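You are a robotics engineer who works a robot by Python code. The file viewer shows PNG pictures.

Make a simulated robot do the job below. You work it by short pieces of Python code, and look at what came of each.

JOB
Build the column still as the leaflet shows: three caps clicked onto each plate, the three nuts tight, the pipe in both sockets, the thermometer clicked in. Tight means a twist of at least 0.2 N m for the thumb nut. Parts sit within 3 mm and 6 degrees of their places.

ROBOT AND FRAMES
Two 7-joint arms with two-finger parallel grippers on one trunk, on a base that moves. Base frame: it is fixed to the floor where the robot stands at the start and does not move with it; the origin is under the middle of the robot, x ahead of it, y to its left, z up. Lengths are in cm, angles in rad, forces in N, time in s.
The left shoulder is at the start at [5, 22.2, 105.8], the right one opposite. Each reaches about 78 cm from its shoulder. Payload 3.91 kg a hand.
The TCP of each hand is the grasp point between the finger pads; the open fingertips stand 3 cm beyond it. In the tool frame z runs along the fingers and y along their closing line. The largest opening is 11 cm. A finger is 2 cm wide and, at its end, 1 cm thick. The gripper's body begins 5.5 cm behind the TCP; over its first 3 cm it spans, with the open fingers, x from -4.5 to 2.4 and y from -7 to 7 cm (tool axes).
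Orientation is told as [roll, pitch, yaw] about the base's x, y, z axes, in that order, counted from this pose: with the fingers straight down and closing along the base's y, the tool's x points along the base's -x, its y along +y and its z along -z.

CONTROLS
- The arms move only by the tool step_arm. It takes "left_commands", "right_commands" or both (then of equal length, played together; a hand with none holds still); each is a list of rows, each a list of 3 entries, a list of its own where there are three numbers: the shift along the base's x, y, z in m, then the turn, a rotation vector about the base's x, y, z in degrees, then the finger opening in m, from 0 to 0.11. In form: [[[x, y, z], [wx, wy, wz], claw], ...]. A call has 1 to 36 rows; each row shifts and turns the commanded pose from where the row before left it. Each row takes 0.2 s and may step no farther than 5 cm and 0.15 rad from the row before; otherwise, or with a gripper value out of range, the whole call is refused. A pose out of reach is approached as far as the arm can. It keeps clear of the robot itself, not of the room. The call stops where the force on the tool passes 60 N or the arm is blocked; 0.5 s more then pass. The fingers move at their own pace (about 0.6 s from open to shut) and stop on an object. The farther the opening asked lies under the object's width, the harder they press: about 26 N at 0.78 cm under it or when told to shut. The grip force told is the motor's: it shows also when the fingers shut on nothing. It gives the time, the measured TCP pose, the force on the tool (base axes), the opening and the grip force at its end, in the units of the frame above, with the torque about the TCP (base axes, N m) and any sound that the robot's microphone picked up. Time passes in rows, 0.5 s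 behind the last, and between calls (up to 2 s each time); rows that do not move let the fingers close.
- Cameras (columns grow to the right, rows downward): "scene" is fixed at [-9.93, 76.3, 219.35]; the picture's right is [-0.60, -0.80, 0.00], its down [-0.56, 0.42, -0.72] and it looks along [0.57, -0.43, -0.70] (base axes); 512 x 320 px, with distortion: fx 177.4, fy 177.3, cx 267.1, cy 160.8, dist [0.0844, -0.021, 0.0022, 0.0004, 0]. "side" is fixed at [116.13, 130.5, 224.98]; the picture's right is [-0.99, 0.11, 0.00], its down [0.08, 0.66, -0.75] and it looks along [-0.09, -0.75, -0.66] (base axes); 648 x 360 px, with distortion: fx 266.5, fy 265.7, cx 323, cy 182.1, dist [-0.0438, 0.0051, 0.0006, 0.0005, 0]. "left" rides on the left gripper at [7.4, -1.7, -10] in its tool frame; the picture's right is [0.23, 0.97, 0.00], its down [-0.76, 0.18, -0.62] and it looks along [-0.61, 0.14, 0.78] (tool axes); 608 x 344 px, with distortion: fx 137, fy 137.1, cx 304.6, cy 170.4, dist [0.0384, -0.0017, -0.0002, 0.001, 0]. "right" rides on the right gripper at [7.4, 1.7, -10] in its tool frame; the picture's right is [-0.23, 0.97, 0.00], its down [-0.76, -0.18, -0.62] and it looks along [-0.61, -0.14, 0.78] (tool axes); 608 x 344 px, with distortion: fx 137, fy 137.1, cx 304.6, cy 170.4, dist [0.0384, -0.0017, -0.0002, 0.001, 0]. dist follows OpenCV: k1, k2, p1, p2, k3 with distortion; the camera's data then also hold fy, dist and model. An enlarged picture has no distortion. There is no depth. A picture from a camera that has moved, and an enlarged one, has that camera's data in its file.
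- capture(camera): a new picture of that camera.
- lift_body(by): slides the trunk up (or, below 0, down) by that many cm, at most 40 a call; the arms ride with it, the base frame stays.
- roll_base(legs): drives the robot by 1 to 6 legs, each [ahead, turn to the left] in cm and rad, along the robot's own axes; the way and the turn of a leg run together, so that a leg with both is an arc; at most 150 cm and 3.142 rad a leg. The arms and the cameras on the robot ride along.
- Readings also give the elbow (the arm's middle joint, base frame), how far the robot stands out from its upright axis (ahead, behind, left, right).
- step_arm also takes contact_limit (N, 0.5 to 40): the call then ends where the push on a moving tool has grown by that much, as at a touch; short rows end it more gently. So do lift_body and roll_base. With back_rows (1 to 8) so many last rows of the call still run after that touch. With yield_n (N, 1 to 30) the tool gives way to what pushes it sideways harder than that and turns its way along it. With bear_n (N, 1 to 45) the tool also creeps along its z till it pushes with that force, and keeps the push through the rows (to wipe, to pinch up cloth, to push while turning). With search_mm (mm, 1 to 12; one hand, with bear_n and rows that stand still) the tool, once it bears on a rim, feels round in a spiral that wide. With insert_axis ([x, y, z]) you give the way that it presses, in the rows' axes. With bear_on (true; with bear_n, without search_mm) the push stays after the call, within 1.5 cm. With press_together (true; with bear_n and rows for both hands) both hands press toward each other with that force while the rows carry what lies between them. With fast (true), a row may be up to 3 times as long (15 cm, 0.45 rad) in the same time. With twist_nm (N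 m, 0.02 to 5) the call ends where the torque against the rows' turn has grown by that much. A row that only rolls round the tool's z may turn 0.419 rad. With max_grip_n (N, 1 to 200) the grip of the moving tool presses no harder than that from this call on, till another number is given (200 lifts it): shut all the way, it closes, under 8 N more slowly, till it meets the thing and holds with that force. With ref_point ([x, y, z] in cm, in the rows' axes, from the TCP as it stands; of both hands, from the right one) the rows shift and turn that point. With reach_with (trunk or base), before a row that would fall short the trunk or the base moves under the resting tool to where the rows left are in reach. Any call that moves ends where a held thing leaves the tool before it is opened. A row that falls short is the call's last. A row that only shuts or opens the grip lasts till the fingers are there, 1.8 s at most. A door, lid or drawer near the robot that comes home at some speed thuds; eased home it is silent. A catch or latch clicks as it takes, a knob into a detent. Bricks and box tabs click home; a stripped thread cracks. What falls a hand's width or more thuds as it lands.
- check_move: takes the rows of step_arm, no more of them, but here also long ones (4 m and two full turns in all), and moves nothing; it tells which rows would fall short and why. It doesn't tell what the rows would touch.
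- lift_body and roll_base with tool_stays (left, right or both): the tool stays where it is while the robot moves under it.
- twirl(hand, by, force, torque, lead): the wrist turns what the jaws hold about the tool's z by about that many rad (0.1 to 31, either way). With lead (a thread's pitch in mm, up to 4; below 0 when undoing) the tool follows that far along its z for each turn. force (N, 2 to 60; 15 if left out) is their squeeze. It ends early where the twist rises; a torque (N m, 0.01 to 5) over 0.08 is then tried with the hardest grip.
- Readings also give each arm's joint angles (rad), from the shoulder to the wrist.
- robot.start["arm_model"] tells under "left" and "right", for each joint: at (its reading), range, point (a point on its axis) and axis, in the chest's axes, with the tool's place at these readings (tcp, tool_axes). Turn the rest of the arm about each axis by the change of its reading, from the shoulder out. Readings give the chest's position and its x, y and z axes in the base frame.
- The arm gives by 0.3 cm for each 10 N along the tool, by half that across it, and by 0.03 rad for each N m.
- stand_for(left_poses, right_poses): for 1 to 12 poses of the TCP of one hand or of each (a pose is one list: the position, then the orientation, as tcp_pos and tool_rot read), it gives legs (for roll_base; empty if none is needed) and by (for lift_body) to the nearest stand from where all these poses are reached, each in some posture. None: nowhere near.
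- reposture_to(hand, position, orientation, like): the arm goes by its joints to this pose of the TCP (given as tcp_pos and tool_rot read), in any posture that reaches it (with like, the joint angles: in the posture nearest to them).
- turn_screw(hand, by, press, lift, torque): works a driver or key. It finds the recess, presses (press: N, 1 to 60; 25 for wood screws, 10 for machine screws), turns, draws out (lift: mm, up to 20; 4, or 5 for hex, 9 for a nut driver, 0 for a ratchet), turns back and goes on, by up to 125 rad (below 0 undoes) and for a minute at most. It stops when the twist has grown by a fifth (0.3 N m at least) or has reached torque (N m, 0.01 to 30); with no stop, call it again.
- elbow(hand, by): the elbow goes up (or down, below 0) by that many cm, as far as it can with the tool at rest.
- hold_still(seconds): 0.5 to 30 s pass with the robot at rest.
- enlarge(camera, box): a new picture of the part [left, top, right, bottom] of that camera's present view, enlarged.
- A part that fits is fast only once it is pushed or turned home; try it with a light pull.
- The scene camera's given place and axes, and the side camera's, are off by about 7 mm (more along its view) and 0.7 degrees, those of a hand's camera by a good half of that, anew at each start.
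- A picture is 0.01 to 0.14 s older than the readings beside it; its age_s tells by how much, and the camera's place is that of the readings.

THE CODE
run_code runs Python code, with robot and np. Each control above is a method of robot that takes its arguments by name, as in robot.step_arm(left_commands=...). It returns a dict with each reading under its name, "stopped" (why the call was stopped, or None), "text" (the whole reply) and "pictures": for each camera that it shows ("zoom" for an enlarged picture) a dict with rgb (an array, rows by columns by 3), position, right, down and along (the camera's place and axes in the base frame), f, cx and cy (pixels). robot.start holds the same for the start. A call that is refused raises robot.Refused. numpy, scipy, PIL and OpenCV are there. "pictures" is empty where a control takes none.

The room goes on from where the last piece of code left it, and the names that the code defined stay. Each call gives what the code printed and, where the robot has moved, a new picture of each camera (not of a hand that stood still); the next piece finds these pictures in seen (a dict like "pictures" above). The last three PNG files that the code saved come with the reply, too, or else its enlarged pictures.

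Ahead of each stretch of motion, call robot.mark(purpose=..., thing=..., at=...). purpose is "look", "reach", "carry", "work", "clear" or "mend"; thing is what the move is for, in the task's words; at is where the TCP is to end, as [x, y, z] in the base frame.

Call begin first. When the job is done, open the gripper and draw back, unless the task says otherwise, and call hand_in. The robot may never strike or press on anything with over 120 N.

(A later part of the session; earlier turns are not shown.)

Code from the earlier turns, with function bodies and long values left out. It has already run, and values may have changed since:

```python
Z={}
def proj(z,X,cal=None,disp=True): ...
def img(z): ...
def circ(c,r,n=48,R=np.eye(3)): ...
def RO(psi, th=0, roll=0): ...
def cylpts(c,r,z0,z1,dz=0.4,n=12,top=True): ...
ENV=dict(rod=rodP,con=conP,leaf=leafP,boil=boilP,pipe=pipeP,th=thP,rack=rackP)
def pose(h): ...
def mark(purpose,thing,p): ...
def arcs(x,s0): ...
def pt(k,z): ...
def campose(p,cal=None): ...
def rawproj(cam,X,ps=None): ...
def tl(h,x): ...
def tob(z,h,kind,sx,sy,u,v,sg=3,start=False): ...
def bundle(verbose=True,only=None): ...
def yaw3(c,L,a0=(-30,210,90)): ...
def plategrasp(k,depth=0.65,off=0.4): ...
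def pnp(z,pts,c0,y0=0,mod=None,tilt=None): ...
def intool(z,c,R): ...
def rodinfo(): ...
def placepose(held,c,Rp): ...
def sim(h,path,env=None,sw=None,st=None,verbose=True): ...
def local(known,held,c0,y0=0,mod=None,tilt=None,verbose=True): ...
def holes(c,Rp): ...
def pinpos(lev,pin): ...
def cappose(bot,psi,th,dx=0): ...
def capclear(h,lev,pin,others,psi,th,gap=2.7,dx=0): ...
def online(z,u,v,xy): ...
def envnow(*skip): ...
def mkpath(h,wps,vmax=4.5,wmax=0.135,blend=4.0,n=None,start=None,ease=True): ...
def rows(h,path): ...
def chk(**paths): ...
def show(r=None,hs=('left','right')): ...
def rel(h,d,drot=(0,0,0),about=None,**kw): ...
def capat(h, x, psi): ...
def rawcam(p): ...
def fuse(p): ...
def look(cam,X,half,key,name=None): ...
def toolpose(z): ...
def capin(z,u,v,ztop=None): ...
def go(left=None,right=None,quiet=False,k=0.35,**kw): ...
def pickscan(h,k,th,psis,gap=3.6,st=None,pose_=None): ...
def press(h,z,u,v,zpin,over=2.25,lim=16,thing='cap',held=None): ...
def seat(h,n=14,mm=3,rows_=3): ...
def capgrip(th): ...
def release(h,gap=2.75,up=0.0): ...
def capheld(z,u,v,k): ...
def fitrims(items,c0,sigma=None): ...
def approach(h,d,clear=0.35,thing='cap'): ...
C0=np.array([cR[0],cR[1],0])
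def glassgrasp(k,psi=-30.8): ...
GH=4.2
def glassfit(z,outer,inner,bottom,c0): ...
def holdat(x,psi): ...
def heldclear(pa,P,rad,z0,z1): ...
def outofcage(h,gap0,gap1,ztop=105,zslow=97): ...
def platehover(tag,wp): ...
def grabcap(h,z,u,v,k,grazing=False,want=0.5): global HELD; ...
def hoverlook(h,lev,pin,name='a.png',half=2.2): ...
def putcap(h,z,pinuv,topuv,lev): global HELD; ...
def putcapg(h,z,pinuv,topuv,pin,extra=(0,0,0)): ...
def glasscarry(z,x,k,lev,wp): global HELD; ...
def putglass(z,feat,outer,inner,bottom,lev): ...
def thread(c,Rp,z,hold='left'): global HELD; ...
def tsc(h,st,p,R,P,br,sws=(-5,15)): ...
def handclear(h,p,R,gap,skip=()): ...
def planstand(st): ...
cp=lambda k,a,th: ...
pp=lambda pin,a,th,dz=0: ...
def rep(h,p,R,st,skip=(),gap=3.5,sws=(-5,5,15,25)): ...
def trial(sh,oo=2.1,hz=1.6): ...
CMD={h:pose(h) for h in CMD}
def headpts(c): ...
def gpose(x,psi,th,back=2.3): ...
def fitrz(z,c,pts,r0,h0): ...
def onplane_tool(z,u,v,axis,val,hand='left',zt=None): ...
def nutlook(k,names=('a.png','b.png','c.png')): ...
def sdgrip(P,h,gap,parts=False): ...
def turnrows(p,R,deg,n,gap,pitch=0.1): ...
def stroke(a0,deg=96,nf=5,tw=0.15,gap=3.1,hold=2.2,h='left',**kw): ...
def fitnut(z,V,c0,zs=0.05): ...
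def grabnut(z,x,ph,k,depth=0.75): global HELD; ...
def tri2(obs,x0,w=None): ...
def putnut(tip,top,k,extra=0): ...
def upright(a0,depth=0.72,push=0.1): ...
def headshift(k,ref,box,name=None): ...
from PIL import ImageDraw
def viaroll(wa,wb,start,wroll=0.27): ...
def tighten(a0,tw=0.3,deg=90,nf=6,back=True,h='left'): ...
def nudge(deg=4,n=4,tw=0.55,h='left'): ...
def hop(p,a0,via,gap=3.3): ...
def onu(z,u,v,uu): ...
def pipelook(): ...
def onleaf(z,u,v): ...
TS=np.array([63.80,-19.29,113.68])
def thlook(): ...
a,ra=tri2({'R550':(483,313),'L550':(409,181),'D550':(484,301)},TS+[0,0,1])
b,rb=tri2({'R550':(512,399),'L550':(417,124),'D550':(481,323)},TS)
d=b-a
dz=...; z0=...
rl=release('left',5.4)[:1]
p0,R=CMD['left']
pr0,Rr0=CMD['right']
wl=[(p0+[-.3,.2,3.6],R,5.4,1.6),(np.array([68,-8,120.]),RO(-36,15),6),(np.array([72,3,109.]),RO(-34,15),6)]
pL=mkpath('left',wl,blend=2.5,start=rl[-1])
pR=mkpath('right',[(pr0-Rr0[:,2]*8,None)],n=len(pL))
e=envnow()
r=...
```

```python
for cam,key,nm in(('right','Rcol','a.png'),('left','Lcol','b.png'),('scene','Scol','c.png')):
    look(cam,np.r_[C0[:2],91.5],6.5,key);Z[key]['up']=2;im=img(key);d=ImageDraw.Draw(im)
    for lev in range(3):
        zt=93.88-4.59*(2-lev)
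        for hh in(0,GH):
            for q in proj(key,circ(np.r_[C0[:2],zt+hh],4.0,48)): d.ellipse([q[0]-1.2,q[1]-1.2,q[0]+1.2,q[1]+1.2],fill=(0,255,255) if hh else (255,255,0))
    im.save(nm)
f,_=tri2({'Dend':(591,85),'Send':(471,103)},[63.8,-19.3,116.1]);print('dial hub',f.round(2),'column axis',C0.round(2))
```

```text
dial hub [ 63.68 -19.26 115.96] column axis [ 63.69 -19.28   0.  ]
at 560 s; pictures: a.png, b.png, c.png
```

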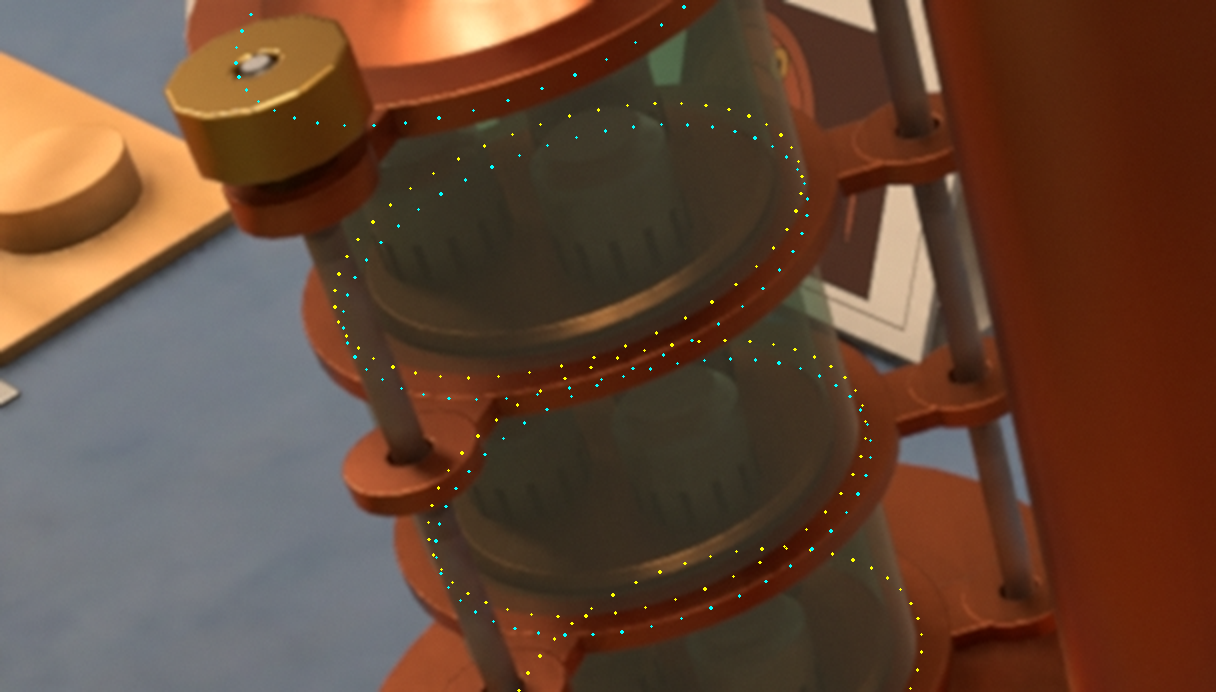

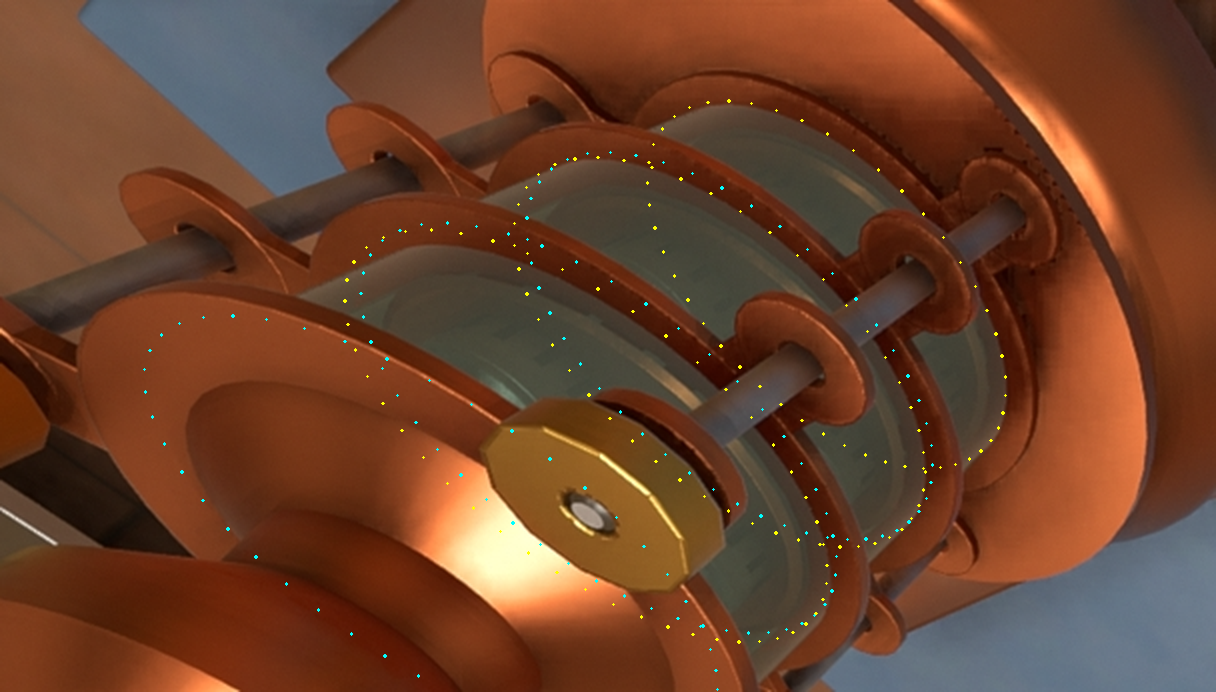

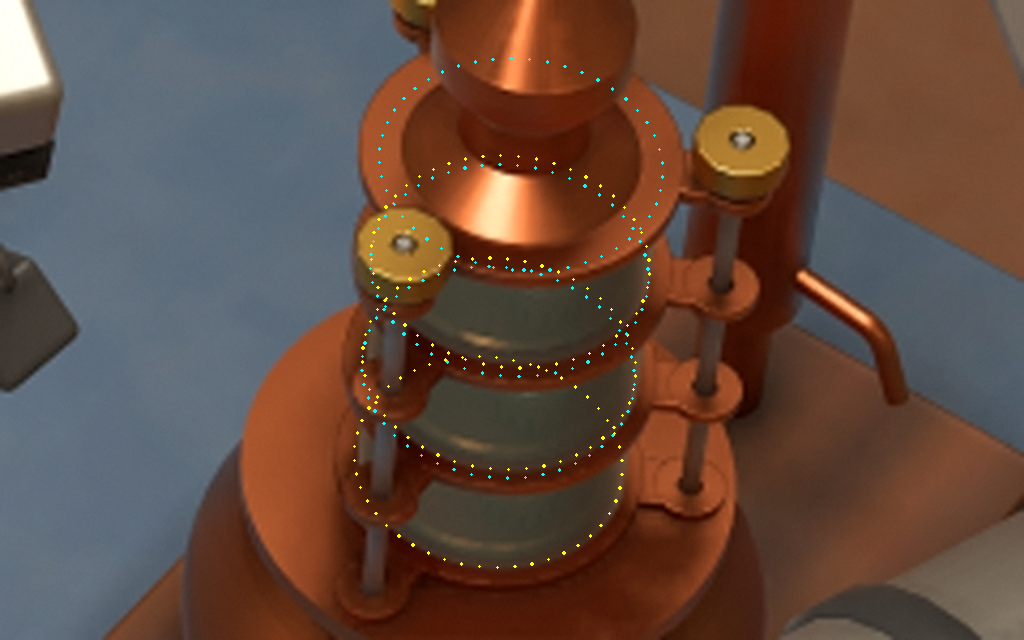

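```python
for cam,key,nm in(('right','Rg3','a.png'),('left','Lg3','b.png')):
    look(cam,np.r_[C0[:2],94.5],3.8,key);Z[key]['up']=2;img(key).save(nm)
look('scene',np.r_[C0[:2],94.5],4,'Sg3','c.png')
for z in('Rg3','Lg3'): Q=proj(z,circ(np.r_[C0[:2],93.88],4.0,720));print(z,Q.min(0).round(),Q.max(0).round())
```

```text
Rg3 [245. 197.] [976. 626.]
Lg3 [254. -24.] [1058.  662.]
at 560 s; pictures: a.png, b.png, c.png
```

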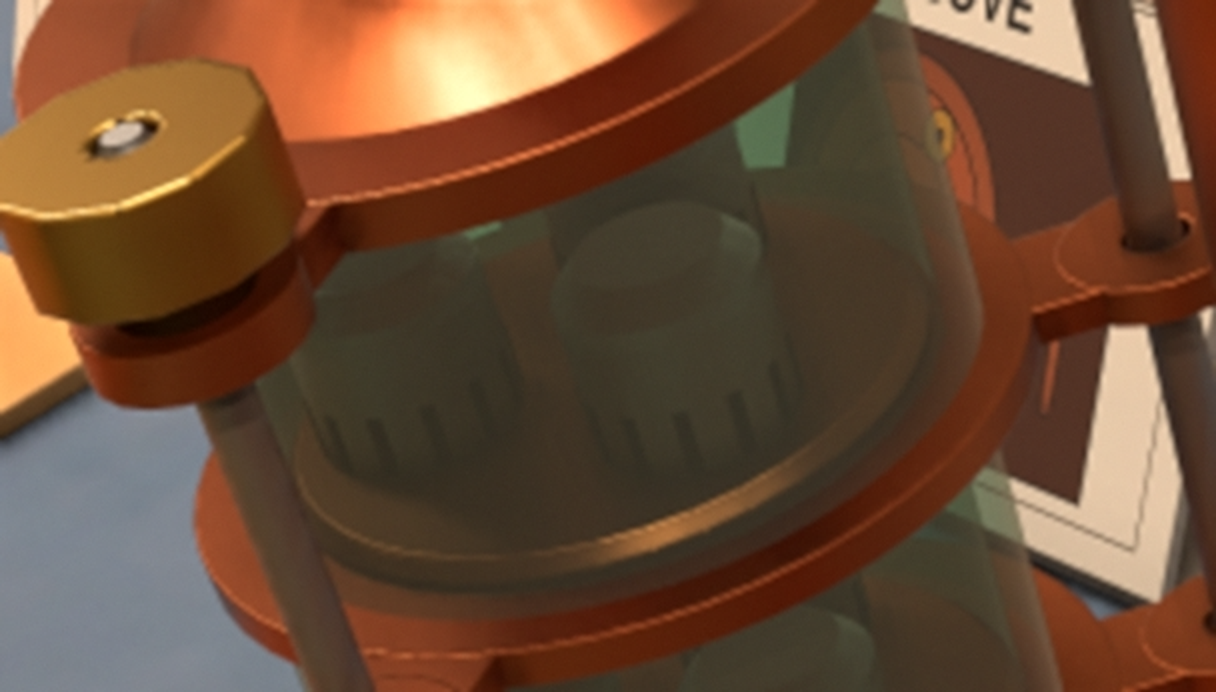

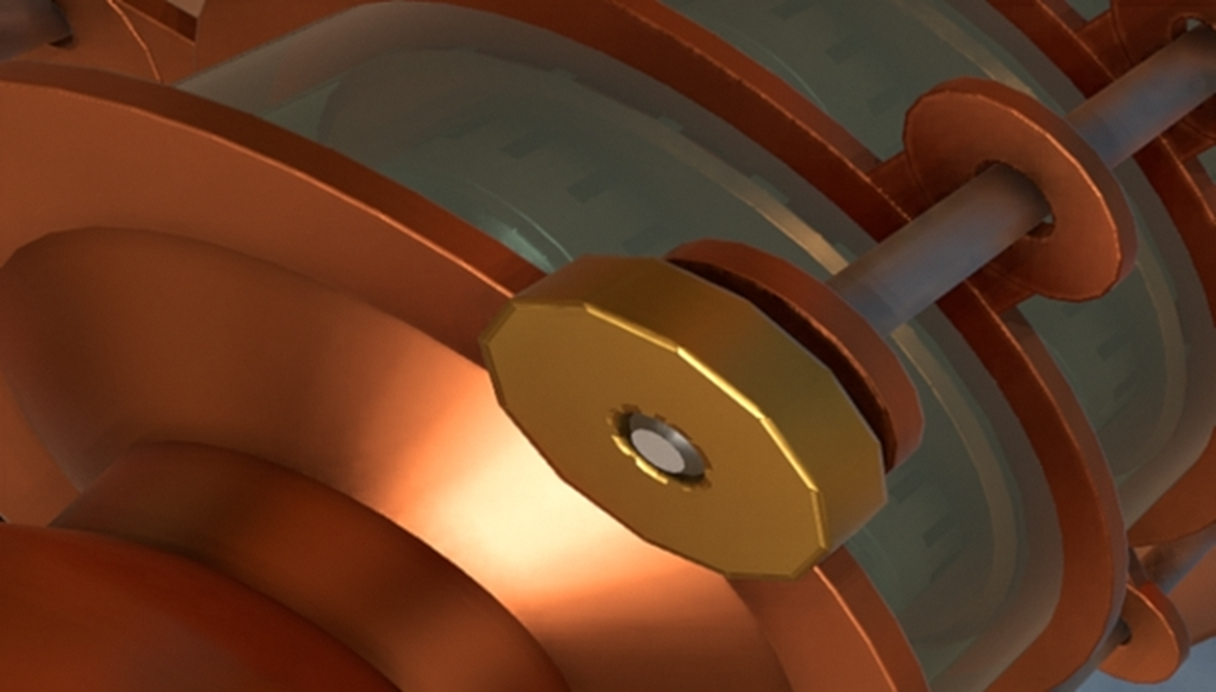

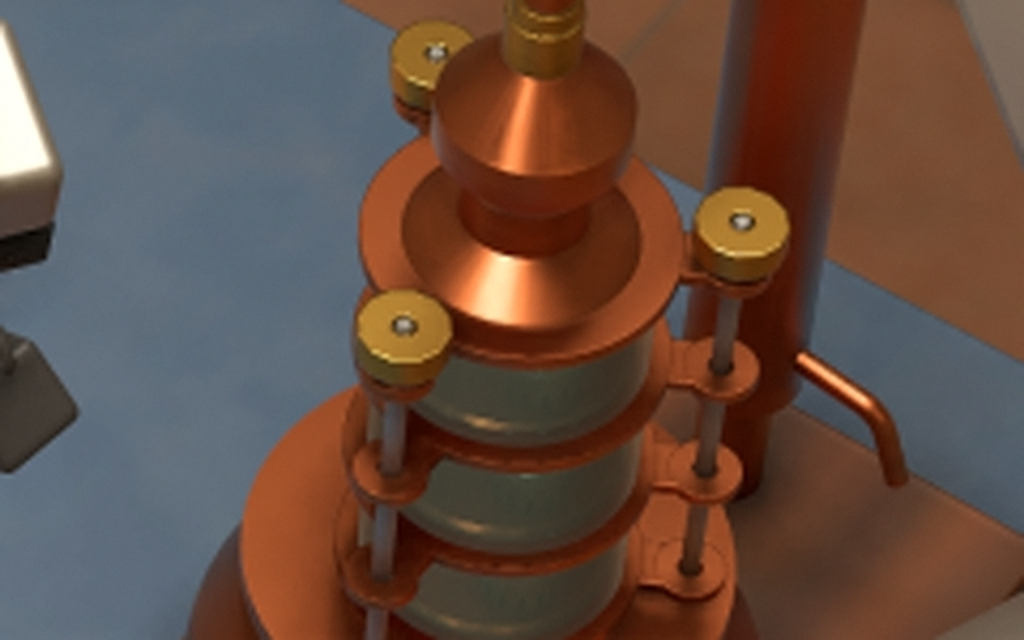

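```python
g=fitrims([('Rg3',4.0,0,[(980,330),(700,571),(500,621),(400,616)]),('Lg3',4.0,0,[(400,1),(600,58),(780,160),(985,385),(1060,560)])],np.r_[C0[:2],93.88])
pl=fitrims([('Rg3',4.56,0,[(1029,300),(950,462),(800,572),(600,640),(200,500)]),('Lg3',4.56,0,[(700,42),(870,178),(1000,322),(1110,520)])],np.r_[C0[:2],93.88])
print('glass-axis',(g-C0).round(2),'plate-axis',(pl-C0).round(2),'glass-plate',(g-pl).round(2))
for z,nm in(('Rg3','a.png'),('Lg3','b.png')):
    im=img(z);d=ImageDraw.Draw(im)
    for c_,rr,col in((g,4.0,(0,255,255)),(pl,4.56,(255,255,0))):
        for q in proj(z,circ(c_,rr,72)): d.ellipse([q[0]-1.2,q[1]-1.2,q[0]+1.2,q[1]+1.2],fill=col)
    im.save(nm)
```

```text
fit [ 63.802 -19.407  93.967] res 7.9
fit [ 63.727 -19.277  93.844] res 6.2
glass-axis [ 0.11 -0.13 93.97] plate-axis [ 0.04 -0.   93.84] glass-plate [ 0.07 -0.13  0.12]
at 560 s; pictures: a.png, b.png
```

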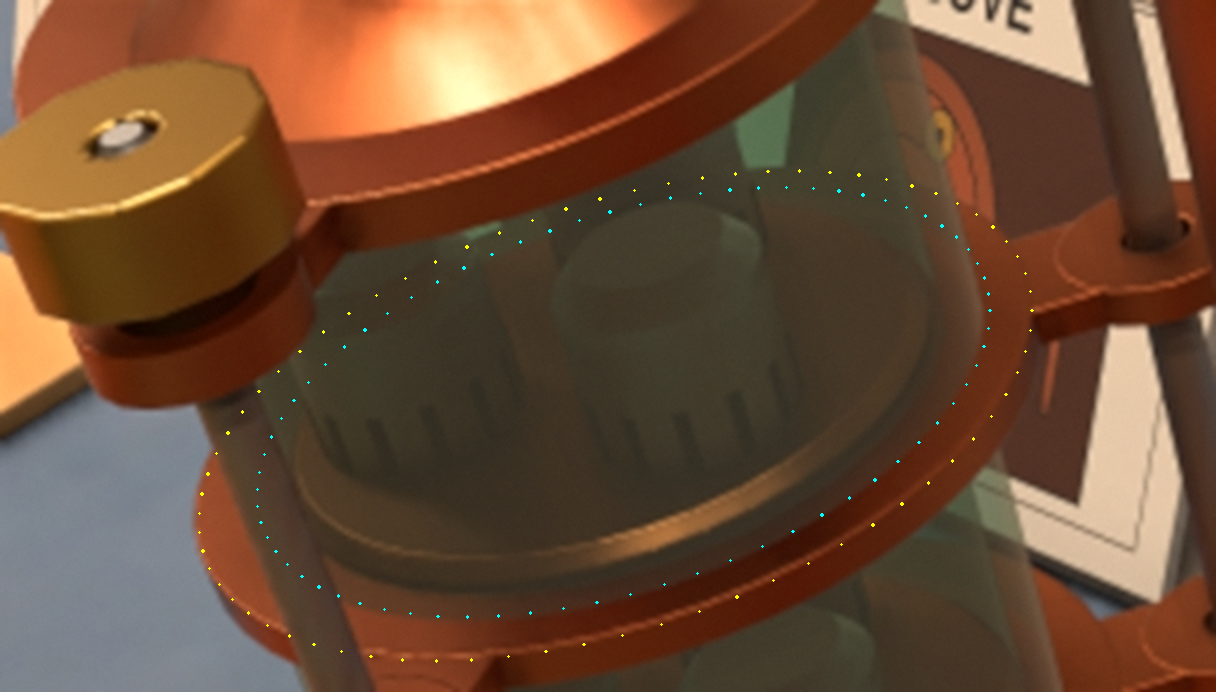

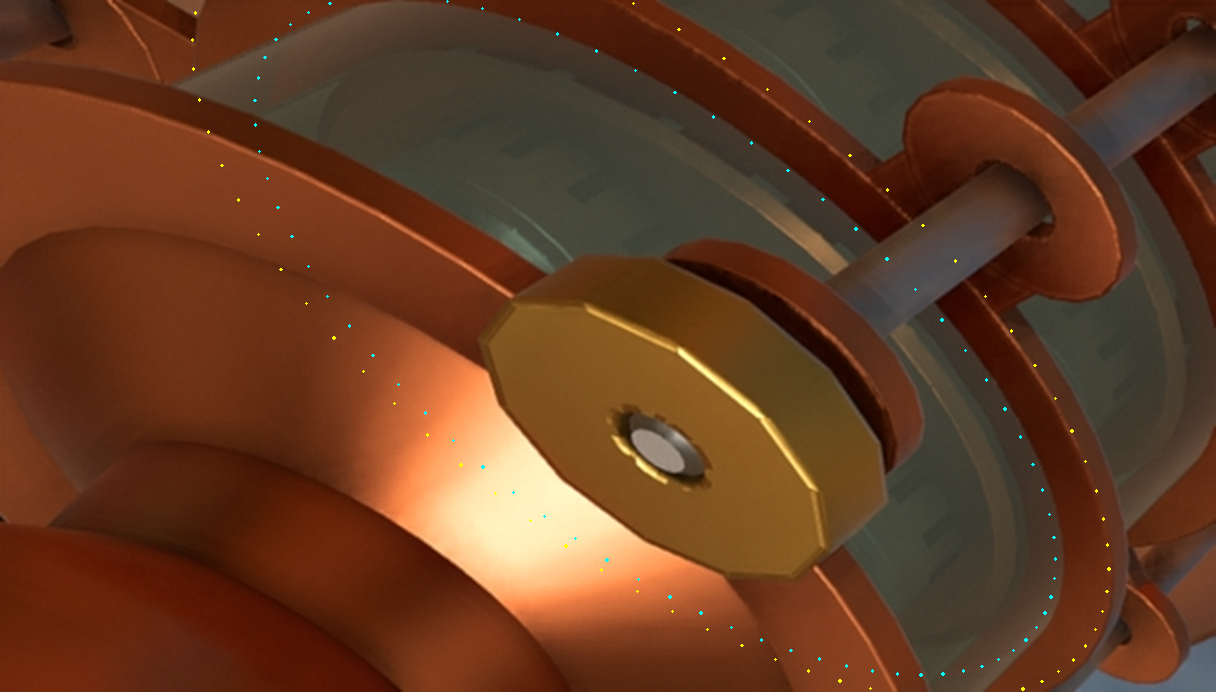

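Request:
hand_in()

```text
Handed in.
```

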